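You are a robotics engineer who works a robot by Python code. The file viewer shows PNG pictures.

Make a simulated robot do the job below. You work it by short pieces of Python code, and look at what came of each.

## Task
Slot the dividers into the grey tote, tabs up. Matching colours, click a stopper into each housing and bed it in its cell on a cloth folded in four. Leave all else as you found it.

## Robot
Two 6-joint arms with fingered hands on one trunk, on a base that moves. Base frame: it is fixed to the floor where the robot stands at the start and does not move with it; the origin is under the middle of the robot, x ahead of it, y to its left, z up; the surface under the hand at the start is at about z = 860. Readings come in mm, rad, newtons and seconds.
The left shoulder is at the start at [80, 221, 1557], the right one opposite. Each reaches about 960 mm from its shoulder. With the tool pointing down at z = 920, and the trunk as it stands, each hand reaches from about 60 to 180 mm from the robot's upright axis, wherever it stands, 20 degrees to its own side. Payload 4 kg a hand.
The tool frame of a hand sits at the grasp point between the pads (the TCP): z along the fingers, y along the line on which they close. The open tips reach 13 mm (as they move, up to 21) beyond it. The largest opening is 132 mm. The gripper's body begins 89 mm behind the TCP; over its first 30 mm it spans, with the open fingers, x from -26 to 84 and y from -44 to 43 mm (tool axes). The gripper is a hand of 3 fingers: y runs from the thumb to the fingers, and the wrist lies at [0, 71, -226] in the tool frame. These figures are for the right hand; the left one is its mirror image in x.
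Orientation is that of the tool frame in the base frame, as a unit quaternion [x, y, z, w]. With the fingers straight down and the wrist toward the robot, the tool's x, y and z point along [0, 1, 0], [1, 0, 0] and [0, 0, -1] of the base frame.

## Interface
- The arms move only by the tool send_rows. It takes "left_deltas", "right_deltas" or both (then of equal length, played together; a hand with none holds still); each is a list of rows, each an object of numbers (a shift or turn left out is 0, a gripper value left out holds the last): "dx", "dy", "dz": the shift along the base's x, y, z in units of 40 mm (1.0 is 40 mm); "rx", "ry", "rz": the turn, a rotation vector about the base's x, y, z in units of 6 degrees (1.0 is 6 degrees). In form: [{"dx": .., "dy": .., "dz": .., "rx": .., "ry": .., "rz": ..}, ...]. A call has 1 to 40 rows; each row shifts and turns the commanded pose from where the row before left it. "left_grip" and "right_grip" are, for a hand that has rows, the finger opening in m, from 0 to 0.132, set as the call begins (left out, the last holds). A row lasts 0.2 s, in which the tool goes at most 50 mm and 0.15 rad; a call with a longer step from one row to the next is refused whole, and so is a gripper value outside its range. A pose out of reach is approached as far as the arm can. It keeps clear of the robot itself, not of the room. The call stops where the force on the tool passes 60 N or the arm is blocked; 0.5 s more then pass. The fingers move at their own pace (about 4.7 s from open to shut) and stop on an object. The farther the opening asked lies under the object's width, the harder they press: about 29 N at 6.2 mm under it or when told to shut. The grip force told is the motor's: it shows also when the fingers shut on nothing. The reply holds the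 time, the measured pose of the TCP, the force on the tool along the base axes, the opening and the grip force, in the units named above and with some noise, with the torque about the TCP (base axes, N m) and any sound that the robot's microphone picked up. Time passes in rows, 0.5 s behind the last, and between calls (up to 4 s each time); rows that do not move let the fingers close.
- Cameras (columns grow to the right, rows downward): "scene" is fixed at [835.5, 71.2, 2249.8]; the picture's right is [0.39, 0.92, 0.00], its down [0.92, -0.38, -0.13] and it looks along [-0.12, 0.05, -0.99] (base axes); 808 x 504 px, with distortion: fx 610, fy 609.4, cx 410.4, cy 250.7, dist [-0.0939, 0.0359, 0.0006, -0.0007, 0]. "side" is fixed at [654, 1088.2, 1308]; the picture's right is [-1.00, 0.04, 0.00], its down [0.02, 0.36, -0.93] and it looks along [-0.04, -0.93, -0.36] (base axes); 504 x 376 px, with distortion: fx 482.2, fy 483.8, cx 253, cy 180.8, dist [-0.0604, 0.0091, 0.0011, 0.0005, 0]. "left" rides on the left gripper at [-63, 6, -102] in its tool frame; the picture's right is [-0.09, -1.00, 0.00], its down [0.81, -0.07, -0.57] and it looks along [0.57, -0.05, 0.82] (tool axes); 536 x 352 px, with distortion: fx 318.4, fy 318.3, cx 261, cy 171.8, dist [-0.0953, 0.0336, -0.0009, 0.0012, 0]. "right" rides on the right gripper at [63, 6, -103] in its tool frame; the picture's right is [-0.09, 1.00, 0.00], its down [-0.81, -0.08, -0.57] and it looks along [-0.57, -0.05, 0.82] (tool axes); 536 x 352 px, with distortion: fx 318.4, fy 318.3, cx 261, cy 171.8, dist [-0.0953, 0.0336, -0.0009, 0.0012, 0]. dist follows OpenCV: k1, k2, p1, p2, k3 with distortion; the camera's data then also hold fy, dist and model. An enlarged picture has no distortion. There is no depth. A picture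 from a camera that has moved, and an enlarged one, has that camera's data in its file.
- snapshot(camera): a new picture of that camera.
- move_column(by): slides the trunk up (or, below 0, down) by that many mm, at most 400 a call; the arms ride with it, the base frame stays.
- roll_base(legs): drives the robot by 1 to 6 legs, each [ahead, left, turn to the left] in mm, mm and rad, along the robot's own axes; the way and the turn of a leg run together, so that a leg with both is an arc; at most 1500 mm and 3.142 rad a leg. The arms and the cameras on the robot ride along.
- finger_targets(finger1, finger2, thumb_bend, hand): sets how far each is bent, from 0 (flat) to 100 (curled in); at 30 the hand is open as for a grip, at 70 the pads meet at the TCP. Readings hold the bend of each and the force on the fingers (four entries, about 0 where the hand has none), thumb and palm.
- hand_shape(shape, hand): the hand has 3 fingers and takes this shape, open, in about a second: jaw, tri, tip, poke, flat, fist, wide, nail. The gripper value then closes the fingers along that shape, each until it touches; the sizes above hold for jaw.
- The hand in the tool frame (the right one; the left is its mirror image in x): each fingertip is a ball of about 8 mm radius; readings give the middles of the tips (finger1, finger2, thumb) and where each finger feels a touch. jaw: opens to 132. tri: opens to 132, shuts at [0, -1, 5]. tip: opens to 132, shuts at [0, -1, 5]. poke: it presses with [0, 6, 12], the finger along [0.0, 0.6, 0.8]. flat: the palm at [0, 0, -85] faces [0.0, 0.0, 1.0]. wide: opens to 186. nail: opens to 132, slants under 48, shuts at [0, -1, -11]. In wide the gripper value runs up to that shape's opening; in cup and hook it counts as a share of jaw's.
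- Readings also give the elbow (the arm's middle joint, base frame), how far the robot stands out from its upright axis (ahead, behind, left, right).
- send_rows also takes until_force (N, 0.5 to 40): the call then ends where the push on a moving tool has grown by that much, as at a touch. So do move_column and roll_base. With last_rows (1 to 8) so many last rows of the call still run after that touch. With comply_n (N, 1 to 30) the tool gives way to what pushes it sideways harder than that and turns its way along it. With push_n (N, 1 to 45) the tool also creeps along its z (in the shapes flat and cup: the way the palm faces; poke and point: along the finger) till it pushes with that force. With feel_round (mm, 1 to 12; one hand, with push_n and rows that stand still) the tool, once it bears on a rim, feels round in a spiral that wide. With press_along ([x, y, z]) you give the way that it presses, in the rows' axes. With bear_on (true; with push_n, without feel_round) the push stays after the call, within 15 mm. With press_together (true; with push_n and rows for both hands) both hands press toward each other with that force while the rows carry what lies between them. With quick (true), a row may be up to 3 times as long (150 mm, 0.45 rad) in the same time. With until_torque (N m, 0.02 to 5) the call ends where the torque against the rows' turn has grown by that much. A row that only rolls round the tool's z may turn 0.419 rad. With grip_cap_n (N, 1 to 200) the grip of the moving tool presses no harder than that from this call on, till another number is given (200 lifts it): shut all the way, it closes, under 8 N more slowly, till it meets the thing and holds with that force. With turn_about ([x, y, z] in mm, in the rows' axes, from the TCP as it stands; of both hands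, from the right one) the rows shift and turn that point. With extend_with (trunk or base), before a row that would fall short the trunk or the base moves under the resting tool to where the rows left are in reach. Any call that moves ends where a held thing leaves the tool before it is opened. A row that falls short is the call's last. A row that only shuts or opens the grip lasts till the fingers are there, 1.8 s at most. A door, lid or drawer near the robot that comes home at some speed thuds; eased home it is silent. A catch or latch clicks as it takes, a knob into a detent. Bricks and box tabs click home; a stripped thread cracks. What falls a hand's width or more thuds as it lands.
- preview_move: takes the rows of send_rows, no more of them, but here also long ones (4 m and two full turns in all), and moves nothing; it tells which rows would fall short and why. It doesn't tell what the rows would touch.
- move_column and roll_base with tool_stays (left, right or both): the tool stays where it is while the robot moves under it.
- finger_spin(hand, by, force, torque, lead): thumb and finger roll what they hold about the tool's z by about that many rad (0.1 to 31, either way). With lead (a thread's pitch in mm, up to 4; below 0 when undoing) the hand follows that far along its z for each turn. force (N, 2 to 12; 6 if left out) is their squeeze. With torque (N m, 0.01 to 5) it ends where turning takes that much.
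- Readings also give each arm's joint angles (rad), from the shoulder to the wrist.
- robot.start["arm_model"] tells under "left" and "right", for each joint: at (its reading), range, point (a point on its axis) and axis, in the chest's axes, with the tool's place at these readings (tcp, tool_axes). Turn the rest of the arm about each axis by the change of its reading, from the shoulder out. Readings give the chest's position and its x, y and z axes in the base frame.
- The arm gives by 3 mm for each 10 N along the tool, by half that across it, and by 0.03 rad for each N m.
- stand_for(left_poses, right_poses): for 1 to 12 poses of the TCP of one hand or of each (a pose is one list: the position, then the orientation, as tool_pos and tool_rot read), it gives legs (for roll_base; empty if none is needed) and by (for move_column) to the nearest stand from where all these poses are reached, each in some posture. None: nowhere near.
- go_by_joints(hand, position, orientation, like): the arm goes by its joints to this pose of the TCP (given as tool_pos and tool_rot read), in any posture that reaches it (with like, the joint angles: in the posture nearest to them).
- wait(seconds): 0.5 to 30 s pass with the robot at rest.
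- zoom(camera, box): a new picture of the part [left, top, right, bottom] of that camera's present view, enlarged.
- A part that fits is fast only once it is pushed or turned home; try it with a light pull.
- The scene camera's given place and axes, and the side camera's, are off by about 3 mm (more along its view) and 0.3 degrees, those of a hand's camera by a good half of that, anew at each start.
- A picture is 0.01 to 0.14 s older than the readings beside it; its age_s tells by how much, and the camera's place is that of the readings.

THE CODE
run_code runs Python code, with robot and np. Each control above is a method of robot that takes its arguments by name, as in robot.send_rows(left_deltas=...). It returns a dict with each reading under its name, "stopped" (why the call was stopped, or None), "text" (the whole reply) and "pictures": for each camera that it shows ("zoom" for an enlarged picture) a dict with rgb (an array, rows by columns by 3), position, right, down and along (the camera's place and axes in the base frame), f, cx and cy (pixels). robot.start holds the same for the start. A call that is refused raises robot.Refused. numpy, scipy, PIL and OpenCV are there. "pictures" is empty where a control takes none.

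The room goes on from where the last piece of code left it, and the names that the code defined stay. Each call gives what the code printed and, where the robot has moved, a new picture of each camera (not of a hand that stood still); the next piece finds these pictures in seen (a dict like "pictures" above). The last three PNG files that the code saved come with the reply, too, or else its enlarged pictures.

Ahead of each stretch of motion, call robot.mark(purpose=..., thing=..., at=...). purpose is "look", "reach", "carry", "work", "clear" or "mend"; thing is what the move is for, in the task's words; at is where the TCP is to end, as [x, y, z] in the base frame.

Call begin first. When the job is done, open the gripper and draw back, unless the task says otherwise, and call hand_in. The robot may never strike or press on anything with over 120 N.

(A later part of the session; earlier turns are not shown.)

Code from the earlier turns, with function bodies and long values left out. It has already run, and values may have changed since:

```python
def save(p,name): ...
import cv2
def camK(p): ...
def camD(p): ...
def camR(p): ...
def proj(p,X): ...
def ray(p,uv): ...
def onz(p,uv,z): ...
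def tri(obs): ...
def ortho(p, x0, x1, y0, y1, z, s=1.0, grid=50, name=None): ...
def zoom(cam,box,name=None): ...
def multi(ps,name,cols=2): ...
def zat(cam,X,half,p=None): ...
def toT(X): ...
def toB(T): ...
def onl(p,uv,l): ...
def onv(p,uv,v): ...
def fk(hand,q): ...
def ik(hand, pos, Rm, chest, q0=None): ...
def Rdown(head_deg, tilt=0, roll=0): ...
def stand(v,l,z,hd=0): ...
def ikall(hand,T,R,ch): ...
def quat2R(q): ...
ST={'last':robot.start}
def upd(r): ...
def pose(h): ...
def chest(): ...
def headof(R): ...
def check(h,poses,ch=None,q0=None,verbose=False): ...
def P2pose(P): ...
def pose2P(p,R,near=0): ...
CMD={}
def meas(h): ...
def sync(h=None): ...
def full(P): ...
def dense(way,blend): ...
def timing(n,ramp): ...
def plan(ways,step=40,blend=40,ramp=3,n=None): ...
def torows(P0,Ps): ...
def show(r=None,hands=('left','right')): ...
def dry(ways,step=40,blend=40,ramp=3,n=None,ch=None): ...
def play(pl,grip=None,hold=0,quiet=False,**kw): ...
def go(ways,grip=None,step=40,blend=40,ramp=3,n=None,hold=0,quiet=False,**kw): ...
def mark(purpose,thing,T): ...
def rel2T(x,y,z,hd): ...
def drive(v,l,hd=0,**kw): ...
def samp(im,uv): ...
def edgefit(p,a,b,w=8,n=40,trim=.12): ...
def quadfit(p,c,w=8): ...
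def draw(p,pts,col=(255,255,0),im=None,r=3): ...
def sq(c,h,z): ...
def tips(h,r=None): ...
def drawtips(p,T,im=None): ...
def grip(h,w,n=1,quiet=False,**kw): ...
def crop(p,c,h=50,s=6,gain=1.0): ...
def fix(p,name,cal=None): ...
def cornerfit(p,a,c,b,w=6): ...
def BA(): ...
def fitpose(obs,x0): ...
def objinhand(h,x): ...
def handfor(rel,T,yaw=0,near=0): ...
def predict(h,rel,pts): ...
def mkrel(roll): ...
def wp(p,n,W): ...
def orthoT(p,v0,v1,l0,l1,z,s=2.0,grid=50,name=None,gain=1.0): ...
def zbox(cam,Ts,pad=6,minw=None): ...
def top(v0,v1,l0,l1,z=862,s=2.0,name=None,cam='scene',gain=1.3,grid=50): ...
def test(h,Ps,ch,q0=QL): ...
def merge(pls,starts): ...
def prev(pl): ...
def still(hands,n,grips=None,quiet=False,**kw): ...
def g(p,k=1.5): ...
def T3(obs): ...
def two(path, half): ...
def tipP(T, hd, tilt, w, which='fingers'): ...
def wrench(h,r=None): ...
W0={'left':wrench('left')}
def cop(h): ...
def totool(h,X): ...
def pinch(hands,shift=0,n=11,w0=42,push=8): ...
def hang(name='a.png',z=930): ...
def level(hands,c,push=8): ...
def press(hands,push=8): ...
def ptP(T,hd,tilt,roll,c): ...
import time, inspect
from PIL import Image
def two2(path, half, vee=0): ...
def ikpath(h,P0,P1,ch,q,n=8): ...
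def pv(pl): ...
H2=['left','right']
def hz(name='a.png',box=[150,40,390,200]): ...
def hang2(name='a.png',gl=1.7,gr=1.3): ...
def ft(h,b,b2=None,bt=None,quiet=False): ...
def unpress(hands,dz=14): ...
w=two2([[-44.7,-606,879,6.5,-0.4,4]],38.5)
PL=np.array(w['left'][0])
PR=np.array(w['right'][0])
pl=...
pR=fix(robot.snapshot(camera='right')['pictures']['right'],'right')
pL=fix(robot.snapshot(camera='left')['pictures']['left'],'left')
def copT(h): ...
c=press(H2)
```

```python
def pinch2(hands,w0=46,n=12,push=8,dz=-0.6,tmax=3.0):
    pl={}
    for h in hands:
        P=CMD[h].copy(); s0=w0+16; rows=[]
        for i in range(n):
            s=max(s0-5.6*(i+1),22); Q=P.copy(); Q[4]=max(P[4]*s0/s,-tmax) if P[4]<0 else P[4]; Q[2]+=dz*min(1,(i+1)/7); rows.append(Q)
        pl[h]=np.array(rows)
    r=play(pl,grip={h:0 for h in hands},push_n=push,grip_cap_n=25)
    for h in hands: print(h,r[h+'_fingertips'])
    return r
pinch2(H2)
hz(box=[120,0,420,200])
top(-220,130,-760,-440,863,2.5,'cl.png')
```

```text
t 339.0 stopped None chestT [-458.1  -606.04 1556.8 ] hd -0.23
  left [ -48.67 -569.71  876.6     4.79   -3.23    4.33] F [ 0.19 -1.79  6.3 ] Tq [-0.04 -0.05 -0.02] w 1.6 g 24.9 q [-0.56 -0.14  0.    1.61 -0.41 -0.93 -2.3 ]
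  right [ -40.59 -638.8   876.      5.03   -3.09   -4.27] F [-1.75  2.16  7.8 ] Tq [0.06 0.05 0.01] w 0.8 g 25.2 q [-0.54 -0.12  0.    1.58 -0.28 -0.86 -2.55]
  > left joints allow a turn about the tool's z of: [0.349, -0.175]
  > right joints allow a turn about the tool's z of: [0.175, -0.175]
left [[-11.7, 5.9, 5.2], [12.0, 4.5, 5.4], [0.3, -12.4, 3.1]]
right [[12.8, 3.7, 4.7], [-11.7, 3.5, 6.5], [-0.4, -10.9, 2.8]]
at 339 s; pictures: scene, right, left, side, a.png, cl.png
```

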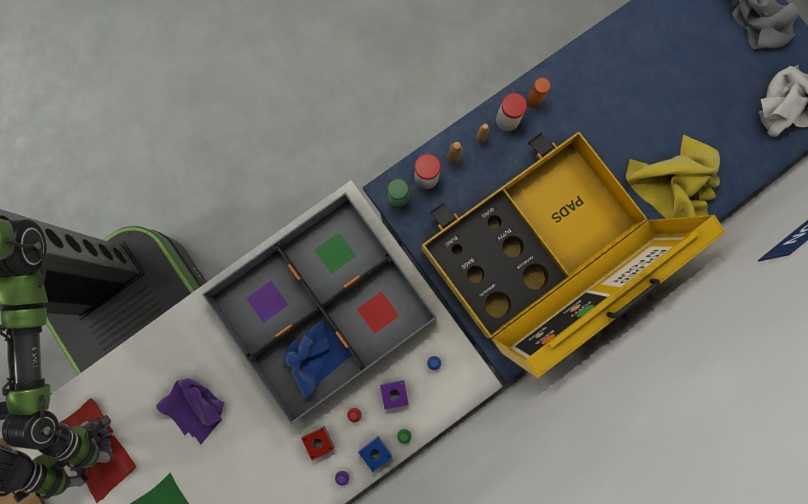

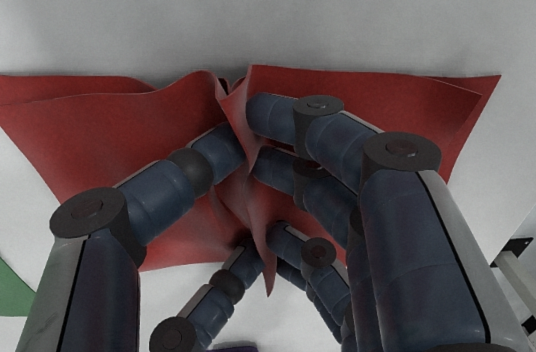

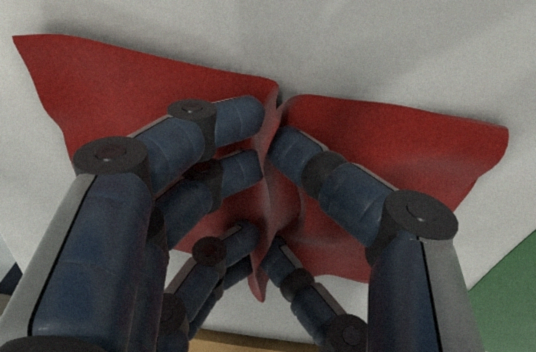

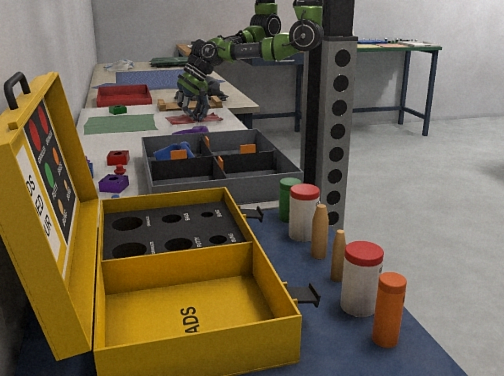

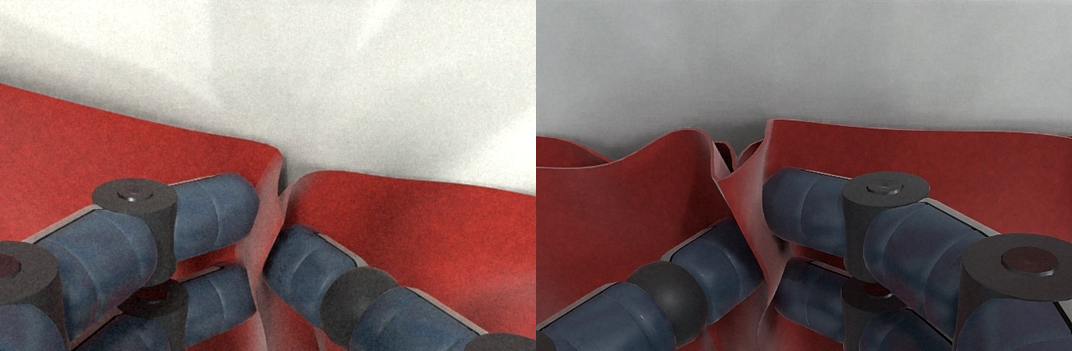

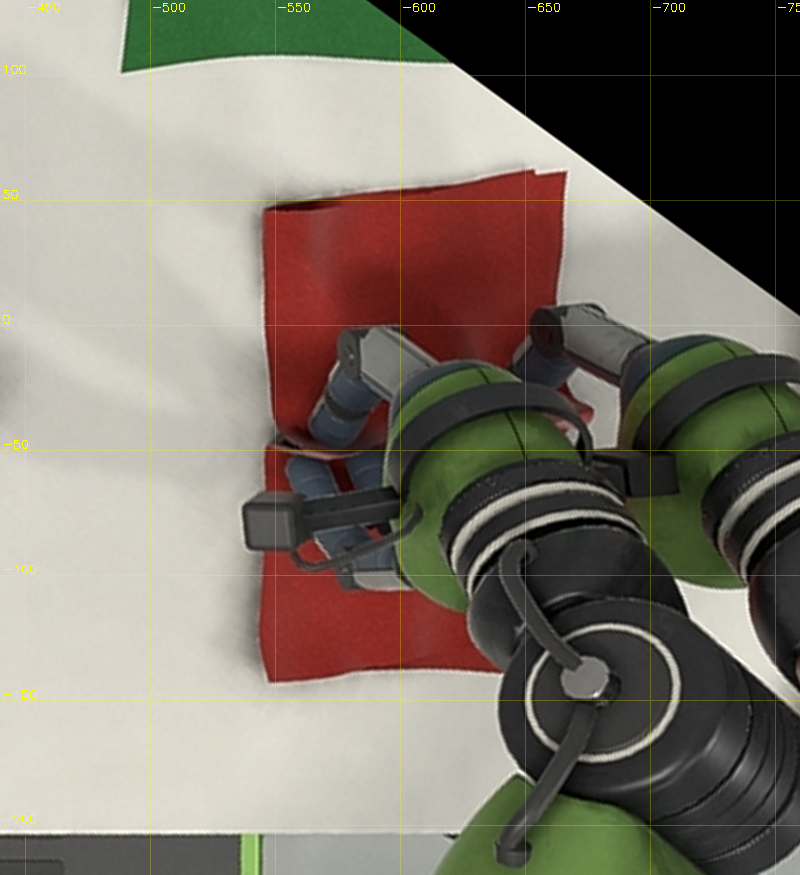

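```python
a=zoom('right',[190,50,280,110]); b=zoom('left',[235,70,325,130]); c_=zoom('left',[200,220,320,310]); d=zoom('right',[200,220,330,310])
multi([g(a,1.9),g(b,2.2),g(c_,2.2),g(d,1.9)],'a.png')
SD=zbox('side',[[a_,-560,b_] for a_ in (-110,10) for b_ in (855,915)]); Image.fromarray(g(SD,1.7)).resize((1008,752),Image.LANCZOS).save('s.png')
```

```text
at 339 s; pictures: a.png, s.png
```

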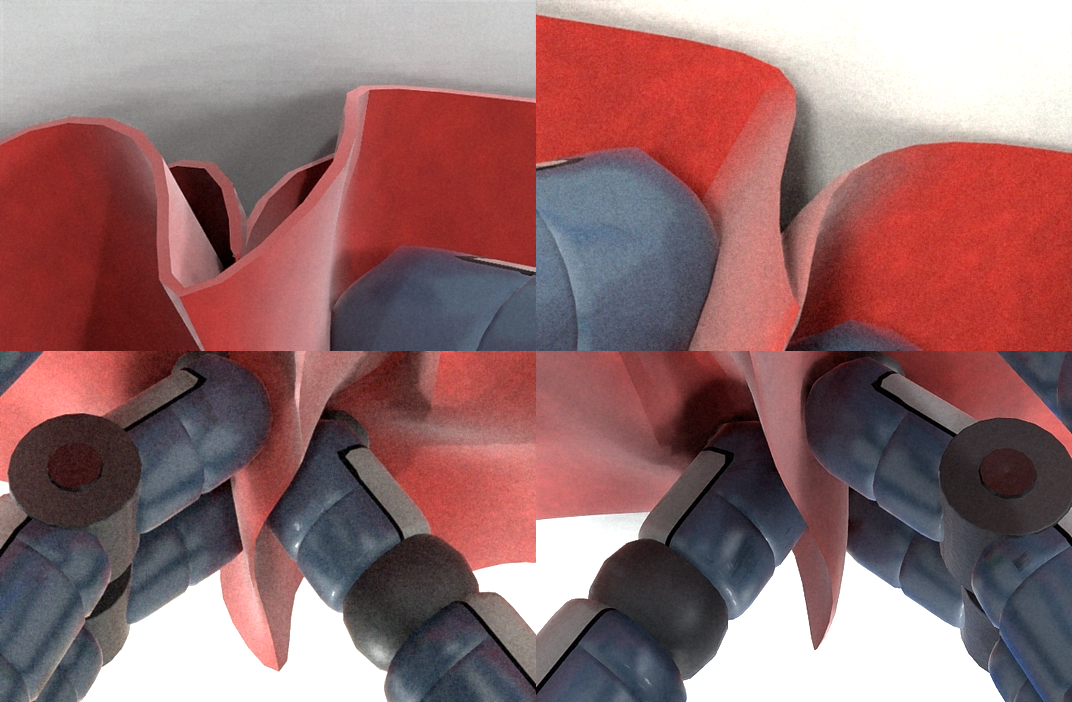

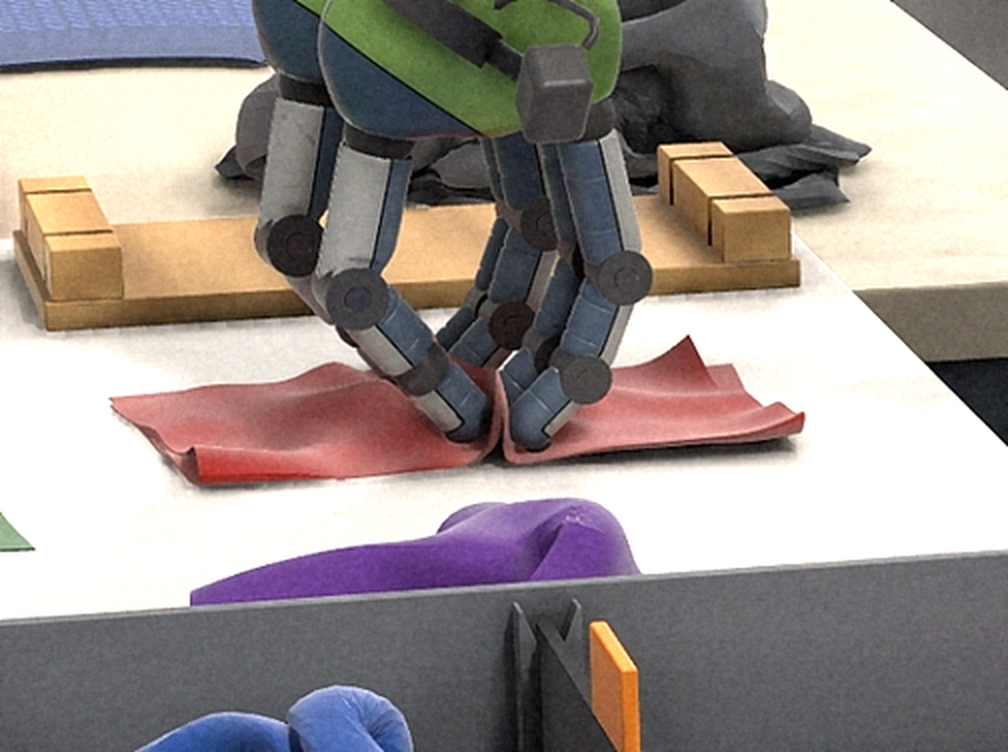

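```python
sync()
pl=plan(two2([[-44,-604.5,905,6,-3,4.4],[-30,-605,985,3,-3,4.6],[18,-606,1058,0,-3,4.6]],35.5),step=24,blend=45)
if prev(pl):
    mark('carry','red cloth',[100,135,890]); play(pl,hold=2)
    hang2()
```

```text
left rows 12 ik err 0.0 margin 0.32 [-0.45  0.03  0.    1.95 -0.21 -1.37 -2.68]
right rows 12 ik err 0.0 margin 0.33 [-0.46  0.04  0.    1.94 -0.22 -1.37 -2.68]
every row is in reach
t 342.1 stopped None chestT [-455.53 -606.03 1556.8 ] hd -0.23
  left [  17.74 -569.94 1054.8     0.21   -2.97    4.38] F [ 0.54 -4.24 -0.5 ] Tq [ 0.03 -0.02  0.  ] w 1.6 g 24.8 q [-0.46  0.02  0.    1.96 -0.23 -1.37 -2.67]
  right [  18.32 -642.09 1054.8     0.04   -3.06   -4.6 ] F [-0.62  3.02  0.  ] Tq [ 0.17 -0.04  0.01] w 0.8 g 24.9 q [-0.46  0.02  0.    1.96 -0.22 -1.36 -2.68]
  > left joints allow a turn about the tool's z of: [0.175, -0.349]
  > right joints allow a turn about the tool's z of: [0.349, -0.175]
at 343 s; pictures: scene, right, left, side, a.png
```

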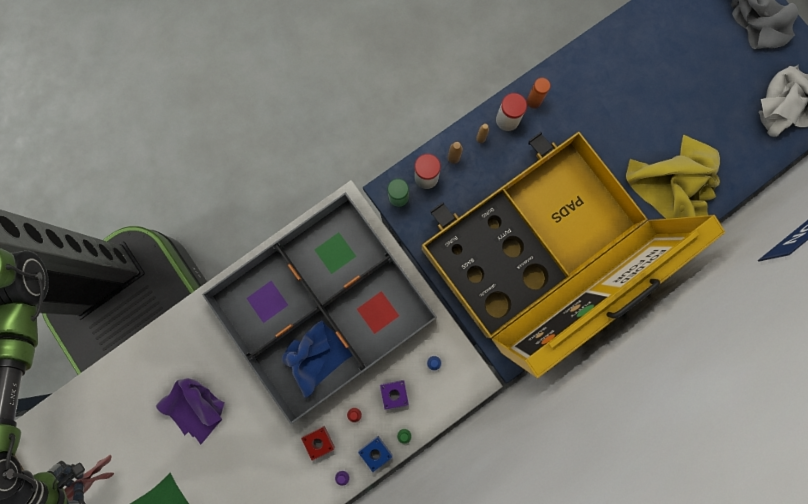

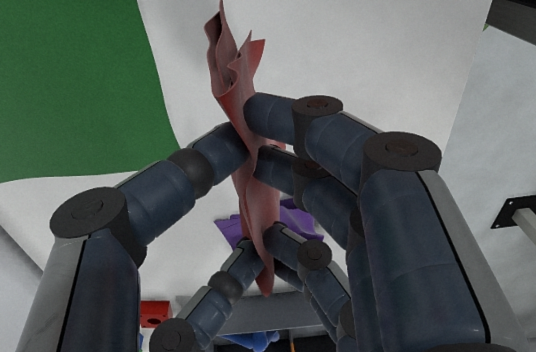

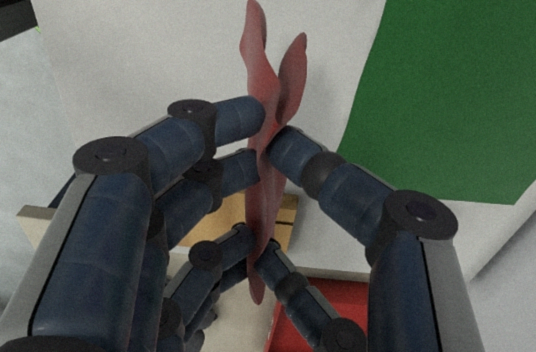

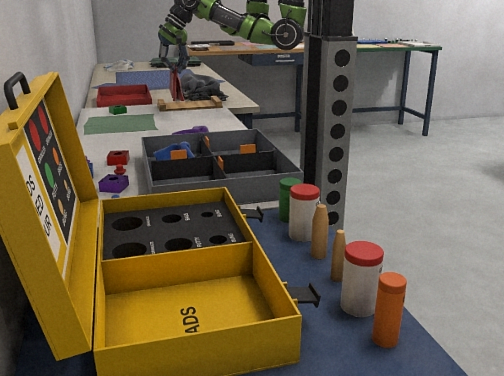

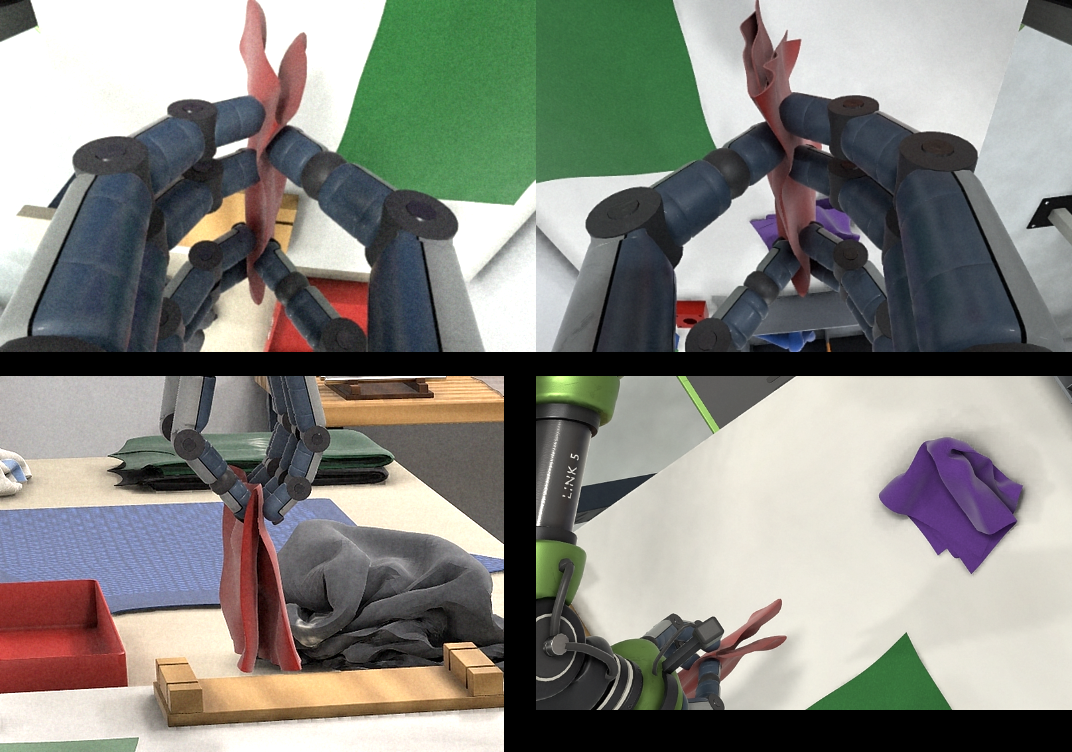

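```python
drive(-456,99)
hang2()
```

```text
t 347.5 stopped None chestT [-456.13   67.24 1556.8 ] hd 0.02
  left [  16.62  105.91 1054.6     0.46   -3.05    4.29] F [ 0.51 -3.92 -0.9 ] Tq [-0.   -0.01  0.  ] w 1.6 g 25.6 q [-0.46  0.02  0.    1.96 -0.23 -1.37 -2.67]
  right [  18.02   33.77 1054.7     0.29   -2.96   -4.68] F [ 0.1   3.47 -0.3 ] Tq [0.08 0.08 0.04] w 0.8 g 24.8 q [-0.46  0.02  0.    1.96 -0.22 -1.36 -2.68]
at 347 s; pictures: scene, right, left, side, a.png
```

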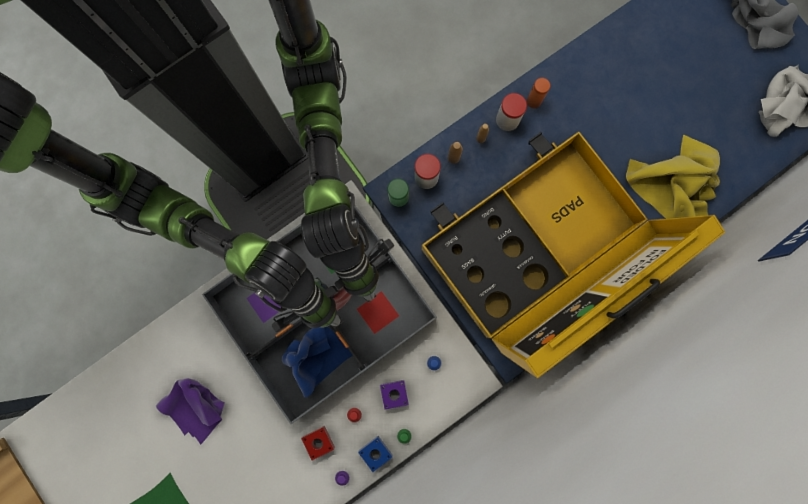

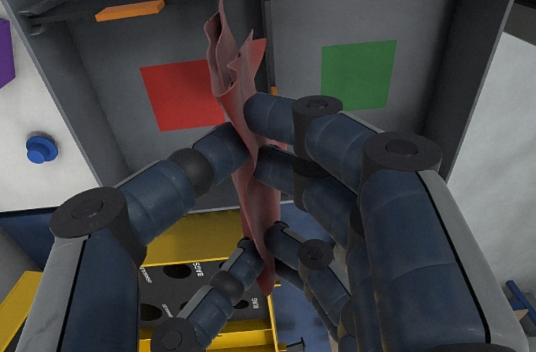

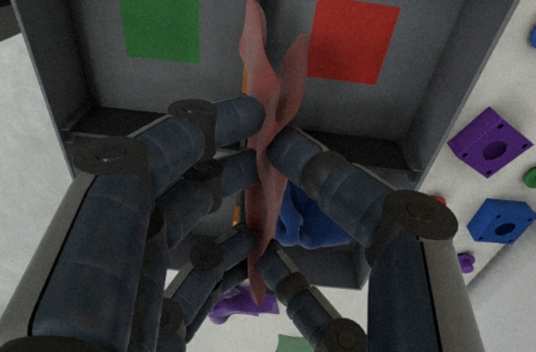

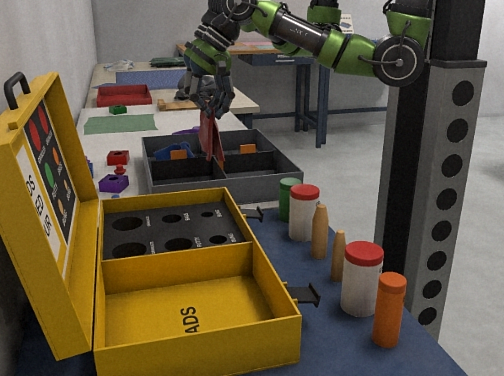

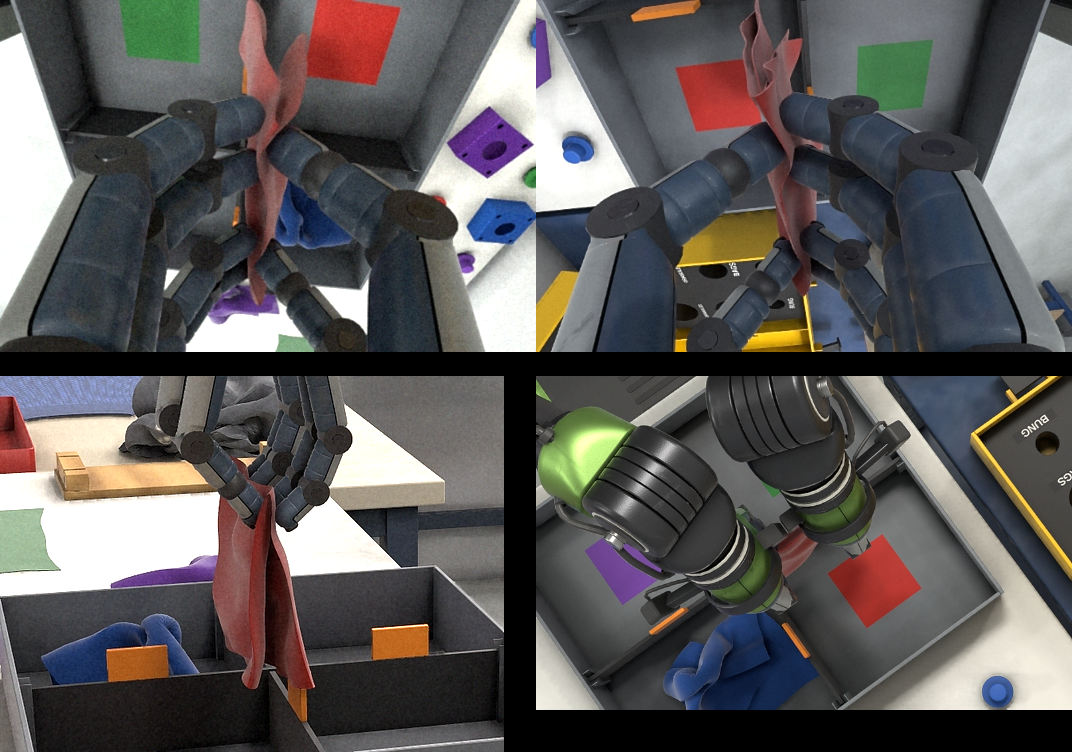

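```python
P=(meas('left')+meas('right'))/2; v,l=P[:2]
SD=zbox('side',[[a_,l,b_] for a_ in (v-90,v+90) for b_ in (P[2]-150,P[2]+50)])
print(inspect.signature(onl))
print([np.round(onl(SD,[u_],130),0) for u_ in [(310,311),(250,309),(268,110)]])
pl=plan(two2([[30,97,1045,0,-3,4.6],[29,99,1003,0,-3,4.6],[9,99,975,0,-6,4.6],[22,99,950,0,-10,4.6],[52,99,918,0,-16,4.6],[85,99,896,0,-20,4.6],[102,99,891,0,-21,4.6]],35),step=15,blend=14)
print(prev(pl))
def profile(P,w=2,side='thumb'):
    # leading side's outline (tip, DIP, PIP, MCP, body) in T: returns v,z,radius
    R=Rdown(*P[3:]); p=toB(P[:3]); s=-1 if side=='thumb' else 1
    pts=[(8.8+w/2,0,8),(22+w*.45,13,7.5),(36.5+w*.33,38,7.5),(30,78,9),(44,90,0)]
    return np.array([np.r_[toT(p+R@np.array([0,s*y,4.5-h])),r_] for y,h,r_ in pts]).round(1)
print(profile(pl['left'][-1])); print(profile(pl['left'][-1],16))
```

```text
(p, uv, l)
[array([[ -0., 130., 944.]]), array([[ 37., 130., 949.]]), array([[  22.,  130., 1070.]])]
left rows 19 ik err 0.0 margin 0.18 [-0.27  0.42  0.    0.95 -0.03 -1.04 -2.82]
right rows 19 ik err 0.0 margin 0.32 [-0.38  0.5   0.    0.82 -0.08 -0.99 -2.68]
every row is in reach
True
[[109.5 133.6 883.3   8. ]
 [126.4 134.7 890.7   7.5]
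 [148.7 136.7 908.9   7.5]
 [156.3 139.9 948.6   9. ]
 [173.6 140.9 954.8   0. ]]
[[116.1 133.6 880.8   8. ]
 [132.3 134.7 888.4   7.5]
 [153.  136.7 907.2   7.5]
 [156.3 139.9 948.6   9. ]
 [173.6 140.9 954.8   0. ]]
at 347 s; pictures: scene, side, 599_zoom.png
```

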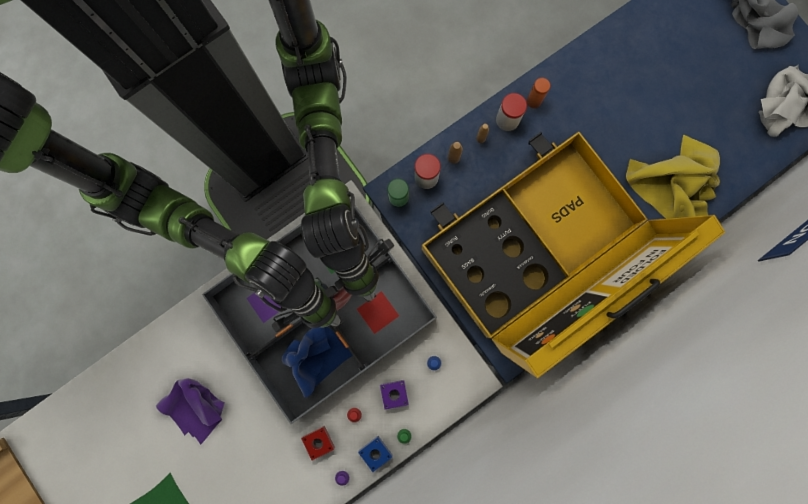

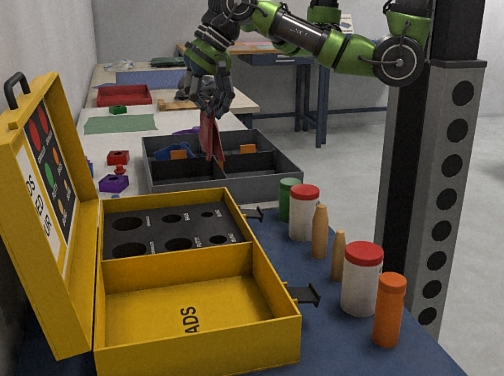

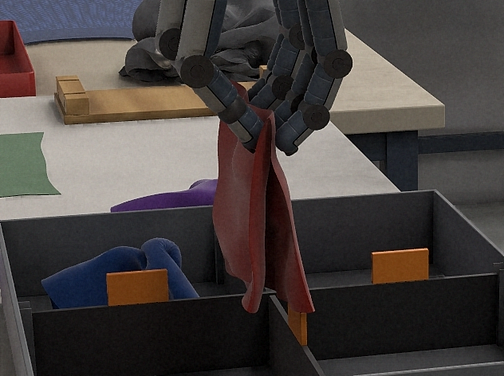

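```python
sync()
pl=plan(two2([[31,92,1053,0,-3,4.6],[31,99,1008,0,-3,4.6],[5,99,980,0,-5,4.6],[24,99,950,0,-10,4.6],[58,99,921,0,-16,4.6],[88,99,903,0,-20,4.6],[104,99,897,0,-21,4.6]],35),step=14,blend=12)
if prev(pl):
    mark('carry','red cloth',pl['left'][-1]); play(pl,hold=1)
def cellview(cv,cl,name='a.png',gl=2.2,gr=1.7):
    SD=zbox('side',[[a,cl,b] for a in (cv-100,cv+100) for b in (860,980)])
    multi([g(robot.snapshot(camera='left')['pictures']['left'],gl),g(robot.snapshot(camera='right')['pictures']['right'],gr),g(SD,1.8),top(cv-90,cv+90,cl-125,cl+125,872,2.1,gain=1.6)],name)
cellview(84,99)
```

```text
left rows 21 ik err 0.0 margin 0.18 [-0.26  0.42  0.    0.97 -0.03 -1.05 -2.83]
right rows 21 ik err 0.0 margin 0.31 [-0.38  0.5   0.    0.84 -0.08 -1.01 -2.69]
every row is in reach
t 352.3 stopped None chestT [-455.08   69.97 1556.8 ] hd 0.02
  left [103.26 135.75 896.6   -0.14 -20.74   4.73] F [-1.5  -2.01  0.4 ] Tq [ 0.1  -0.11  0.  ] w 1.6 g 24.3 q [-0.27  0.4   0.    1.01 -0.03 -1.06 -2.82]
  right [103.41  66.57 896.9    0.07 -20.91  -4.54] F [-1.22  0.49  0.7 ] Tq [ 0.1  -0.11 -0.04] w 0.4 g 25.3 q [-0.38  0.48  0.    0.89 -0.08 -1.03 -2.69]
  > left joints allow a turn about the tool's z of: [0.0, -0.349]
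  > right joints allow a turn about the tool's z of: [0.349, -0.175]
at 353 s; pictures: scene, right, left, side, a.png
```

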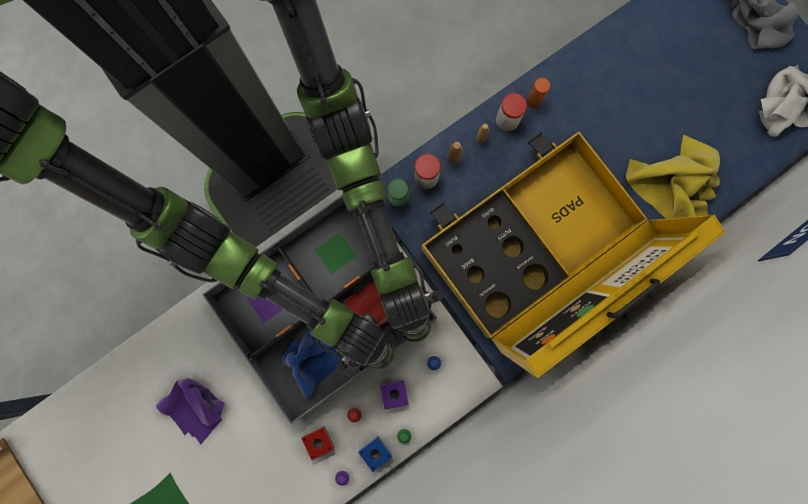

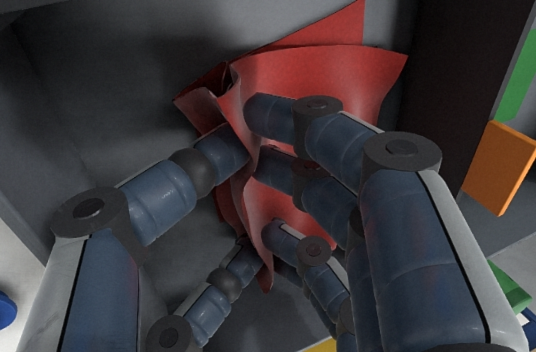

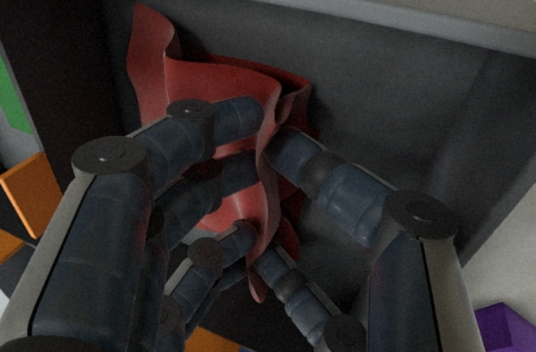

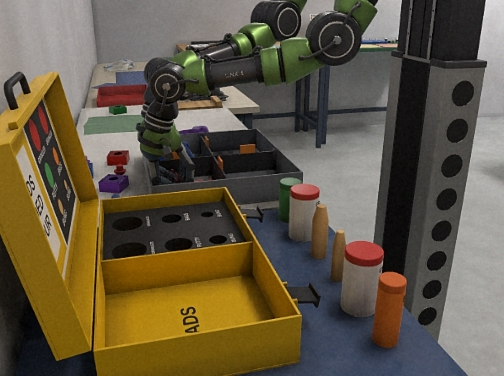

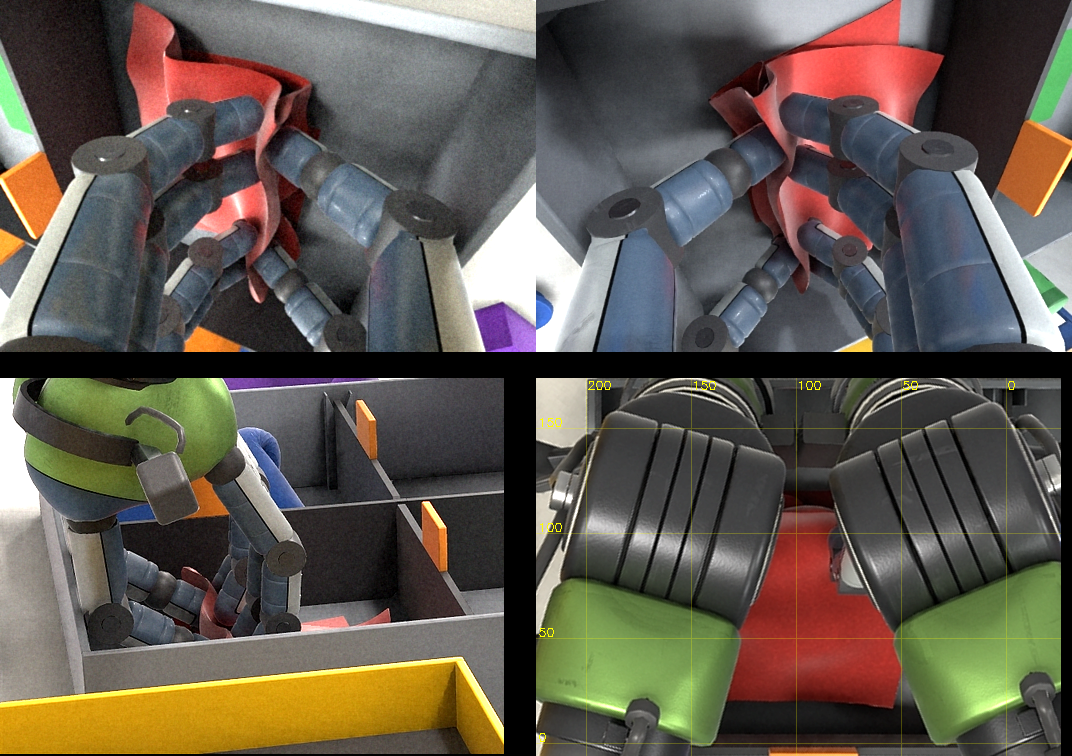

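```python
sync()
c0=(CMD['left']+CMD['right'])/2; l0=c0[1]
pl=plan(two2([[106,l0,896,0,-11,4.6],[115,l0,895,0,4,4.6],[122,l0,902,0,12,4.6],[120,l0,955,0,10,4.6]],35),step=12,blend=5,n=12)
pl={h:np.r_[CMD[h][None]+[-1,0,0,0,0,0],CMD[h][None]+[-1,0,0,0,2,0],p] for h,p in pl.items()}
for P in pl['left']: 
    pr=profile(P,18); print(P.round(0), (pr[:,0]+pr[:,3])[pr[:,2]-pr[:,3]<926].round(0))
if prev(pl):
    mark('clear','red cloth',pl['left'][-1]); play(pl,grip={'left':18,'right':18},hold=1)
cellview(84,99)
```

```text
[102. 136. 897.  -0. -21.   5.] [125. 141. 161.]
[102. 136. 897.  -0. -19.   5.] [126. 141. 161.]
[104. 136. 897.  -0. -20.   5.] [127. 142. 162.]
[104. 136. 896.  -0. -17.   5.] [128. 143. 162.]
[105. 136. 896.  -0. -14.   5.] [129. 144. 162.]
[107. 136. 896.   0.  -9.   5.] [132. 146. 162.]
[110. 136. 896.   0.  -4.   5.] [135. 148. 162.]
[113. 136. 895.   0.   0.   5.] [138. 150. 162.]
[116. 136. 896.   0.   5.   5.] [142. 152. 163.]
[120. 136. 900.   0.   9.   5.] [146. 156.]
[122. 136. 914.   0.  12.   5.] [148. 157.]
[121. 136. 935.   0.  11.   5.] [147.]
[120. 136. 948.   0.  10.   5.] []
[120. 136. 955.   0.  10.   5.] []
left rows 14 ik err 0.0 margin 0.18 [-0.33  0.09  0.    1.53 -0.28 -0.77 -2.67]
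right rows 14 ik err 0.0 margin 0.31 [-0.47  0.16  0.    1.44 -0.42 -0.81 -2.48]
every row is in reach
t 356.3 stopped None chestT [-455.56   70.08 1556.8 ] hd 0.02
  left [120.26 136.37 955.2    0.23  10.07   4.8 ] F [-0.17 -0.27  0.  ] Tq [ 0.02 -0.05  0.  ] w 16.8 g 0.0 q [-0.34  0.08  0.    1.54 -0.28 -0.78 -2.66]
  right [120.19  65.39 955.1   -0.11  10.01  -4.58] F [ 0.09  0.39 -0.5 ] Tq [-0.04 -0.03 -0.06] w 18.7 g 0.1 q [-0.47  0.15  0.    1.46 -0.42 -0.81 -2.48]
  > left joints allow a turn about the tool's z of: [0.175, -0.349]
  > right joints allow a turn about the tool's z of: [0.349, -0.175]
at 356 s; pictures: scene, right, left, side, a.png
```

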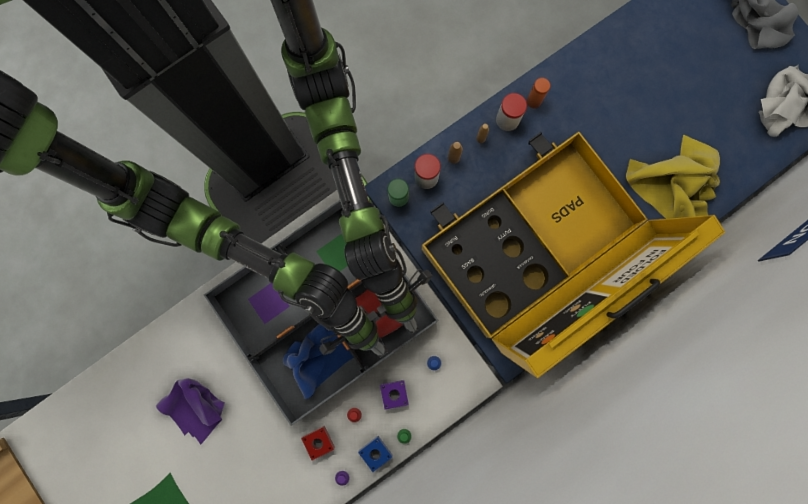

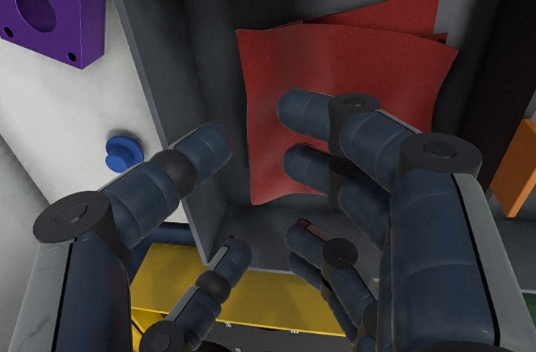

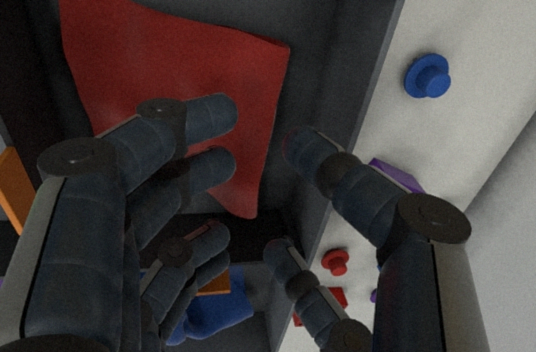

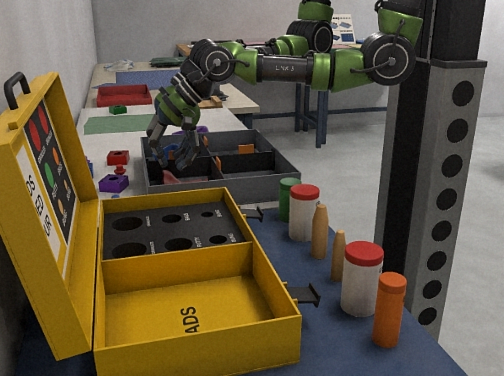

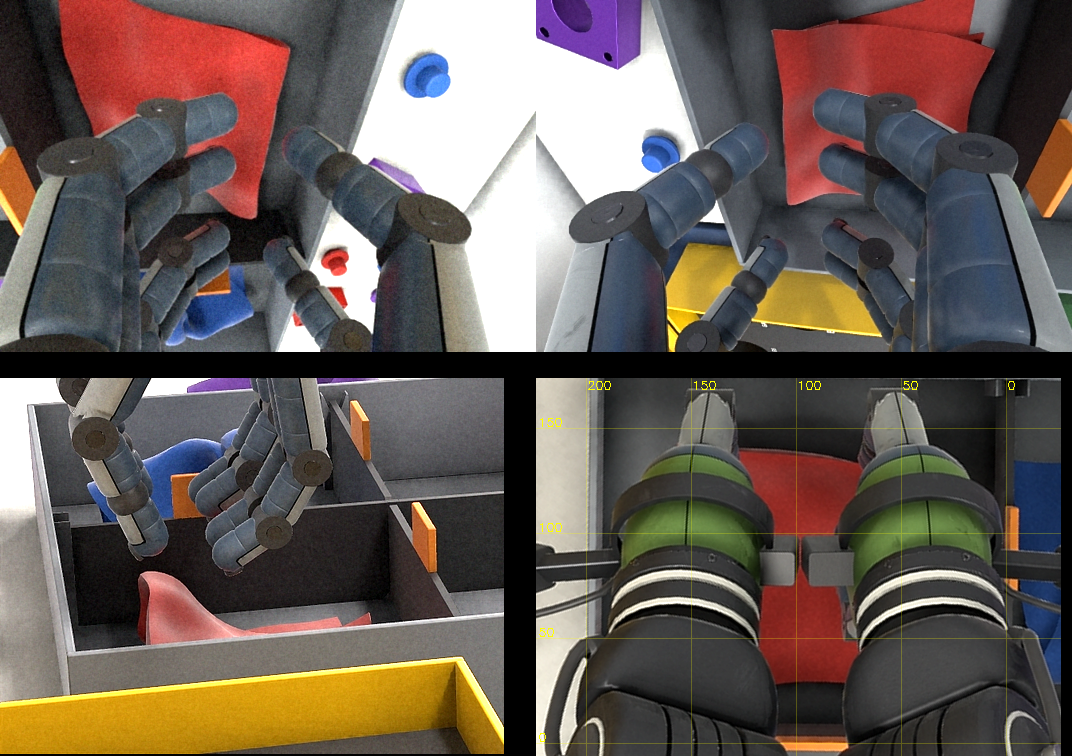

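```python
SD=zbox('side',[[a_,135,b_] for a_ in (40,190) for b_ in (940,1060)]); 
im=cv2.resize(g(SD,1.7),None,fx=2,fy=2,interpolation=cv2.INTER_CUBIC)
P=meas('left'); R=Rdown(*P[3:]); p=toB(P[:3])
for y in range(-80,81,10):
    for z in range(-110,21,10):
        u_=proj(SD,p+R@np.array([0,y,z]))[0]*2+.5
        cv2.circle(im,(int(u_[0]),int(u_[1])),2 if (y%50 or z%50) else 4,(255,255,0) if (y%50 or z%50) else (255,0,0),-1)
Image.fromarray(im).save('s.png')
top(-220,220,-220,240,925,2.5,'to.png',gain=1.4)
```

```text
at 356 s; pictures: s.png, to.png
```

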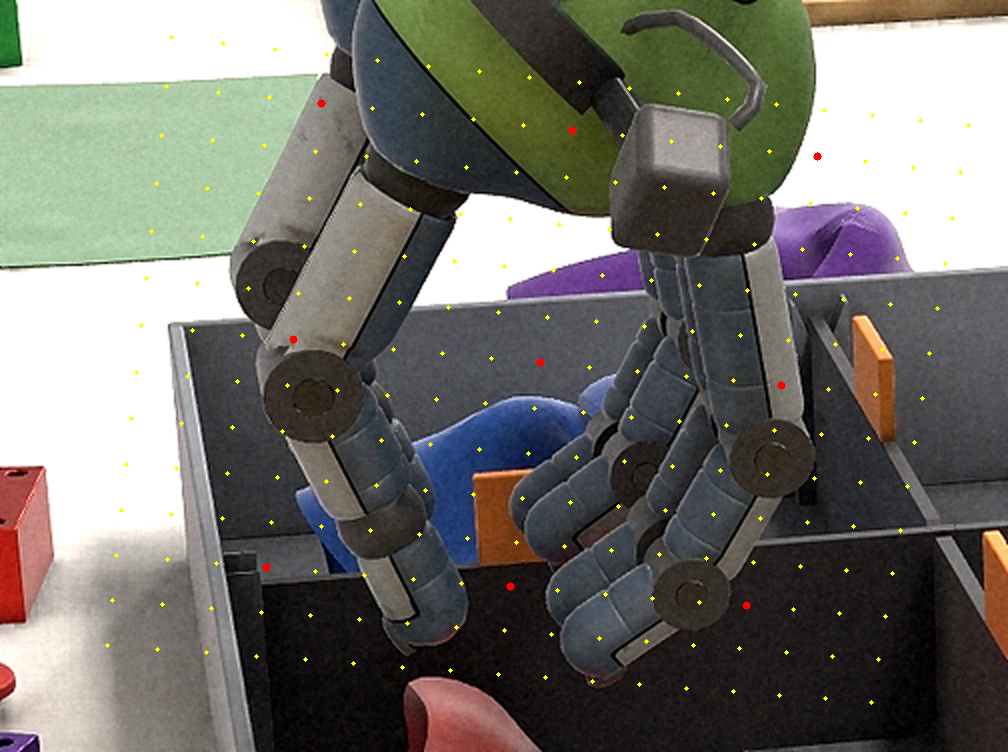

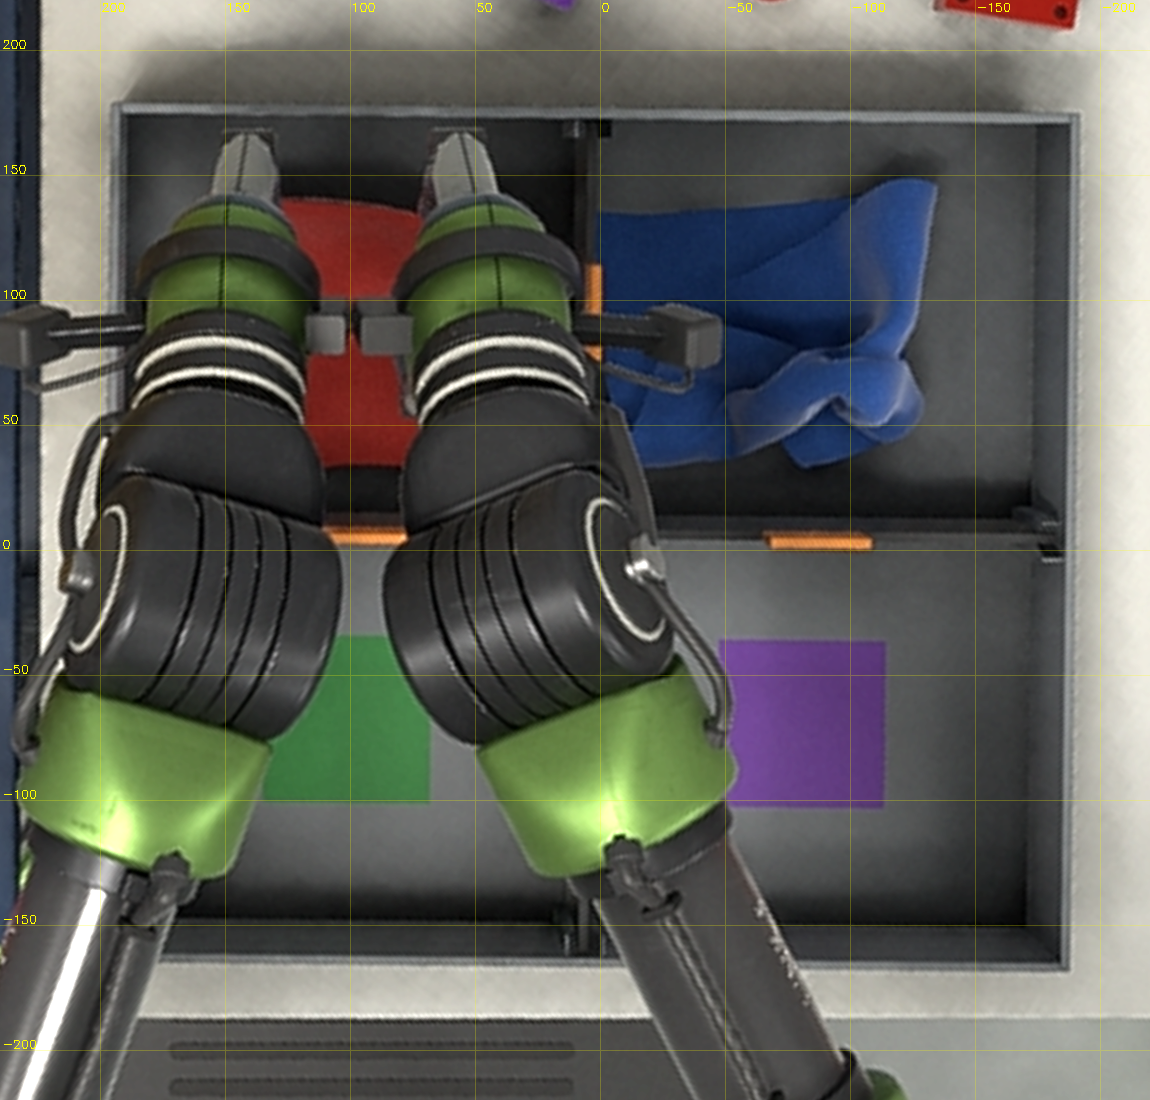

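```python
def profile(P,w=2,side='thumb'):
    R=Rdown(*P[3:]); p=toB(P[:3]); s=-1 if side=='thumb' else 1
    pts=[(8.8+w/2,0,8.5),(22+w*.45,15,9),(40+w*.33,46,11),(32,90,11),(44,95,0)]
    return np.array([np.r_[toT(p+R@np.array([0,s*y,4.5-h])),r_] for y,h,r_ in pts]).round(1)
def reachv(P,w,side,zr):
    # farthest v of the leading outline at or under height zr (rim)
    pr=profile(P,w,side); s=1 if side=='thumb' else -1; best=-1e9
    for a_,b_ in zip(pr[:-1],pr[1:]):
        for t in np.linspace(0,1,12):
            q=a_*(1-t)+b_*t; dz=max(q[2]-zr,0)
            if dz<=q[3]: best=max(best,s*q[0]+np.sqrt(q[3]**2-dz**2))
    return s*best
pR=fix(robot.snapshot(camera='right')['pictures']['right'],'right'); pL=fix(robot.snapshot(camera='left')['pictures']['left'],'left')
multi([orthoT(pL,0,180,0,200,870,2.6,gain=2.3),orthoT(pR,0,180,0,200,870,2.6,gain=1.8)],'a.png')
print(T3([(pL,(253,217)),(pR,(237,29))]), T3([(pL,(290,46)),(pR,(254,205))]))
```

```text
(array([135.04,  36.89, 900.6 ]), array([0.3, 0.5])) (array([142.32, 157.66, 897.06]), array([2.7, 1.9]))
at 356 s; pictures: a.png
```

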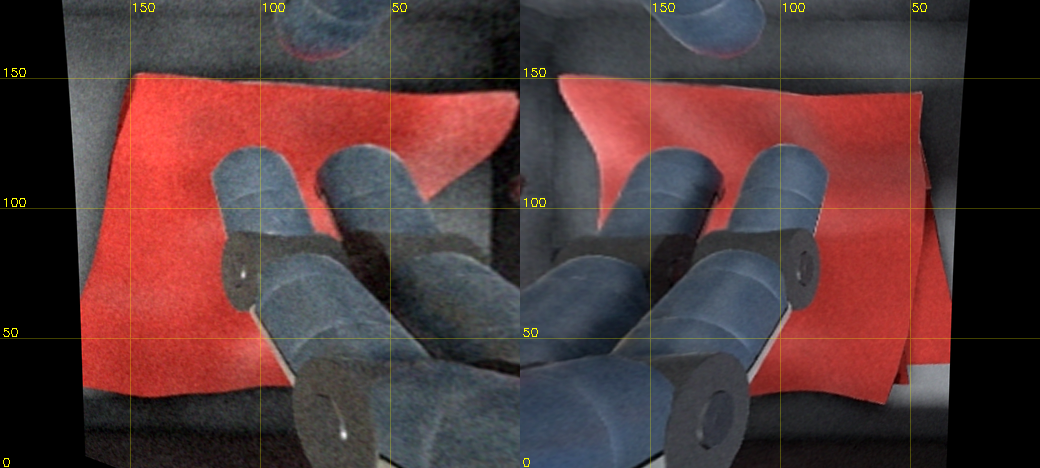

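```python
sync(); l0=100
pl=plan(two2([[104,l0,918,0,9,4.6],[112,l0,898,0,9,4.6],[119,l0,884.5,0,9,4.6]],36),step=14,blend=10)
print([round(reachv(P,18,'thumb',925)) for P in pl['left']])
pl2=None
if prev(pl):
    mark('work','red cloth',pl['left'][-1]); r=play(pl,hold=1)
    cellview(84,99,'b.png')
    if not r['stopped']:
        mark('clear','red cloth',[40,140,1000])
        pl=plan(two2([[117,l0,905,0,9,4.6],[100,l0,965,0,6,4.6],[20,l0,1000,0,0,4.6]],36),step=25,blend=25)
        if prev(pl): play(pl)
cellview(84,99)
```

```text
[-1000000000, -1000000000, -1000000000, 136, 142, 151, 159, 164, 167]
left rows 9 ik err 0.0 margin 0.34 [-0.33  0.13  0.    1.27 -0.34 -0.59 -2.58]
right rows 9 ik err 0.0 margin 0.53 [-0.47  0.2   0.    1.18 -0.51 -0.62 -2.35]
every row is in reach
t 358.7 stopped None chestT [-455.47   70.06 1556.8 ] hd 0.02
  left [119.32 135.87 884.9   -0.13   8.64   4.43] F [-0.49  0.11  0.7 ] Tq [-0.05 -0.04  0.01] w 16.8 g 0.1 q [-0.34  0.12  0.    1.29 -0.34 -0.6  -2.58]
  right [119.15  63.17 884.9   -0.16   8.95  -4.62] F [-0.52  0.43  0.9 ] Tq [-0.01 -0.06 -0.04] w 18.7 g 0.0 q [-0.46  0.19  0.    1.2  -0.5  -0.63 -2.36]
  > left joints allow a turn about the tool's z of: [0.175, -0.349]
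  > right joints allow a turn about the tool's z of: [0.349, -0.175]
left rows 10 ik err 0.0 margin 0.30 [-0.39 -0.06  0.    1.87 -0.21 -1.14 -2.7 ]
right rows 10 ik err 0.0 margin 0.46 [-0.54  0.01  0.    1.79 -0.31 -1.17 -2.54]
every row is in reach
t 361.8 stopped None chestT [-456.39   70.07 1556.8 ] hd 0.02
  left [  20.23  136.09 1000.3    -0.09   -0.11    4.47] F [-0.01  0.41 -0.3 ] Tq [-0.06 -0.02 -0.04] w 16.8 g 0.1 q [-0.4  -0.07  0.    1.88 -0.22 -1.15 -2.69]
  right [  20.48   62.98 1000.5     0.08   -0.03   -4.65] F [ 0.1  -0.44  0.1 ] Tq [ 0.1  -0.01 -0.02] w 18.7 g 0.0 q [-0.54  0.    0.    1.81 -0.3  -1.17 -2.55]
  > left joints allow a turn about the tool's z of: [0.175, -0.349]
  > right joints allow a turn about the tool's z of: [0.349, -0.349]
at 362 s; pictures: scene, right, left, side, b.png, a.png
```

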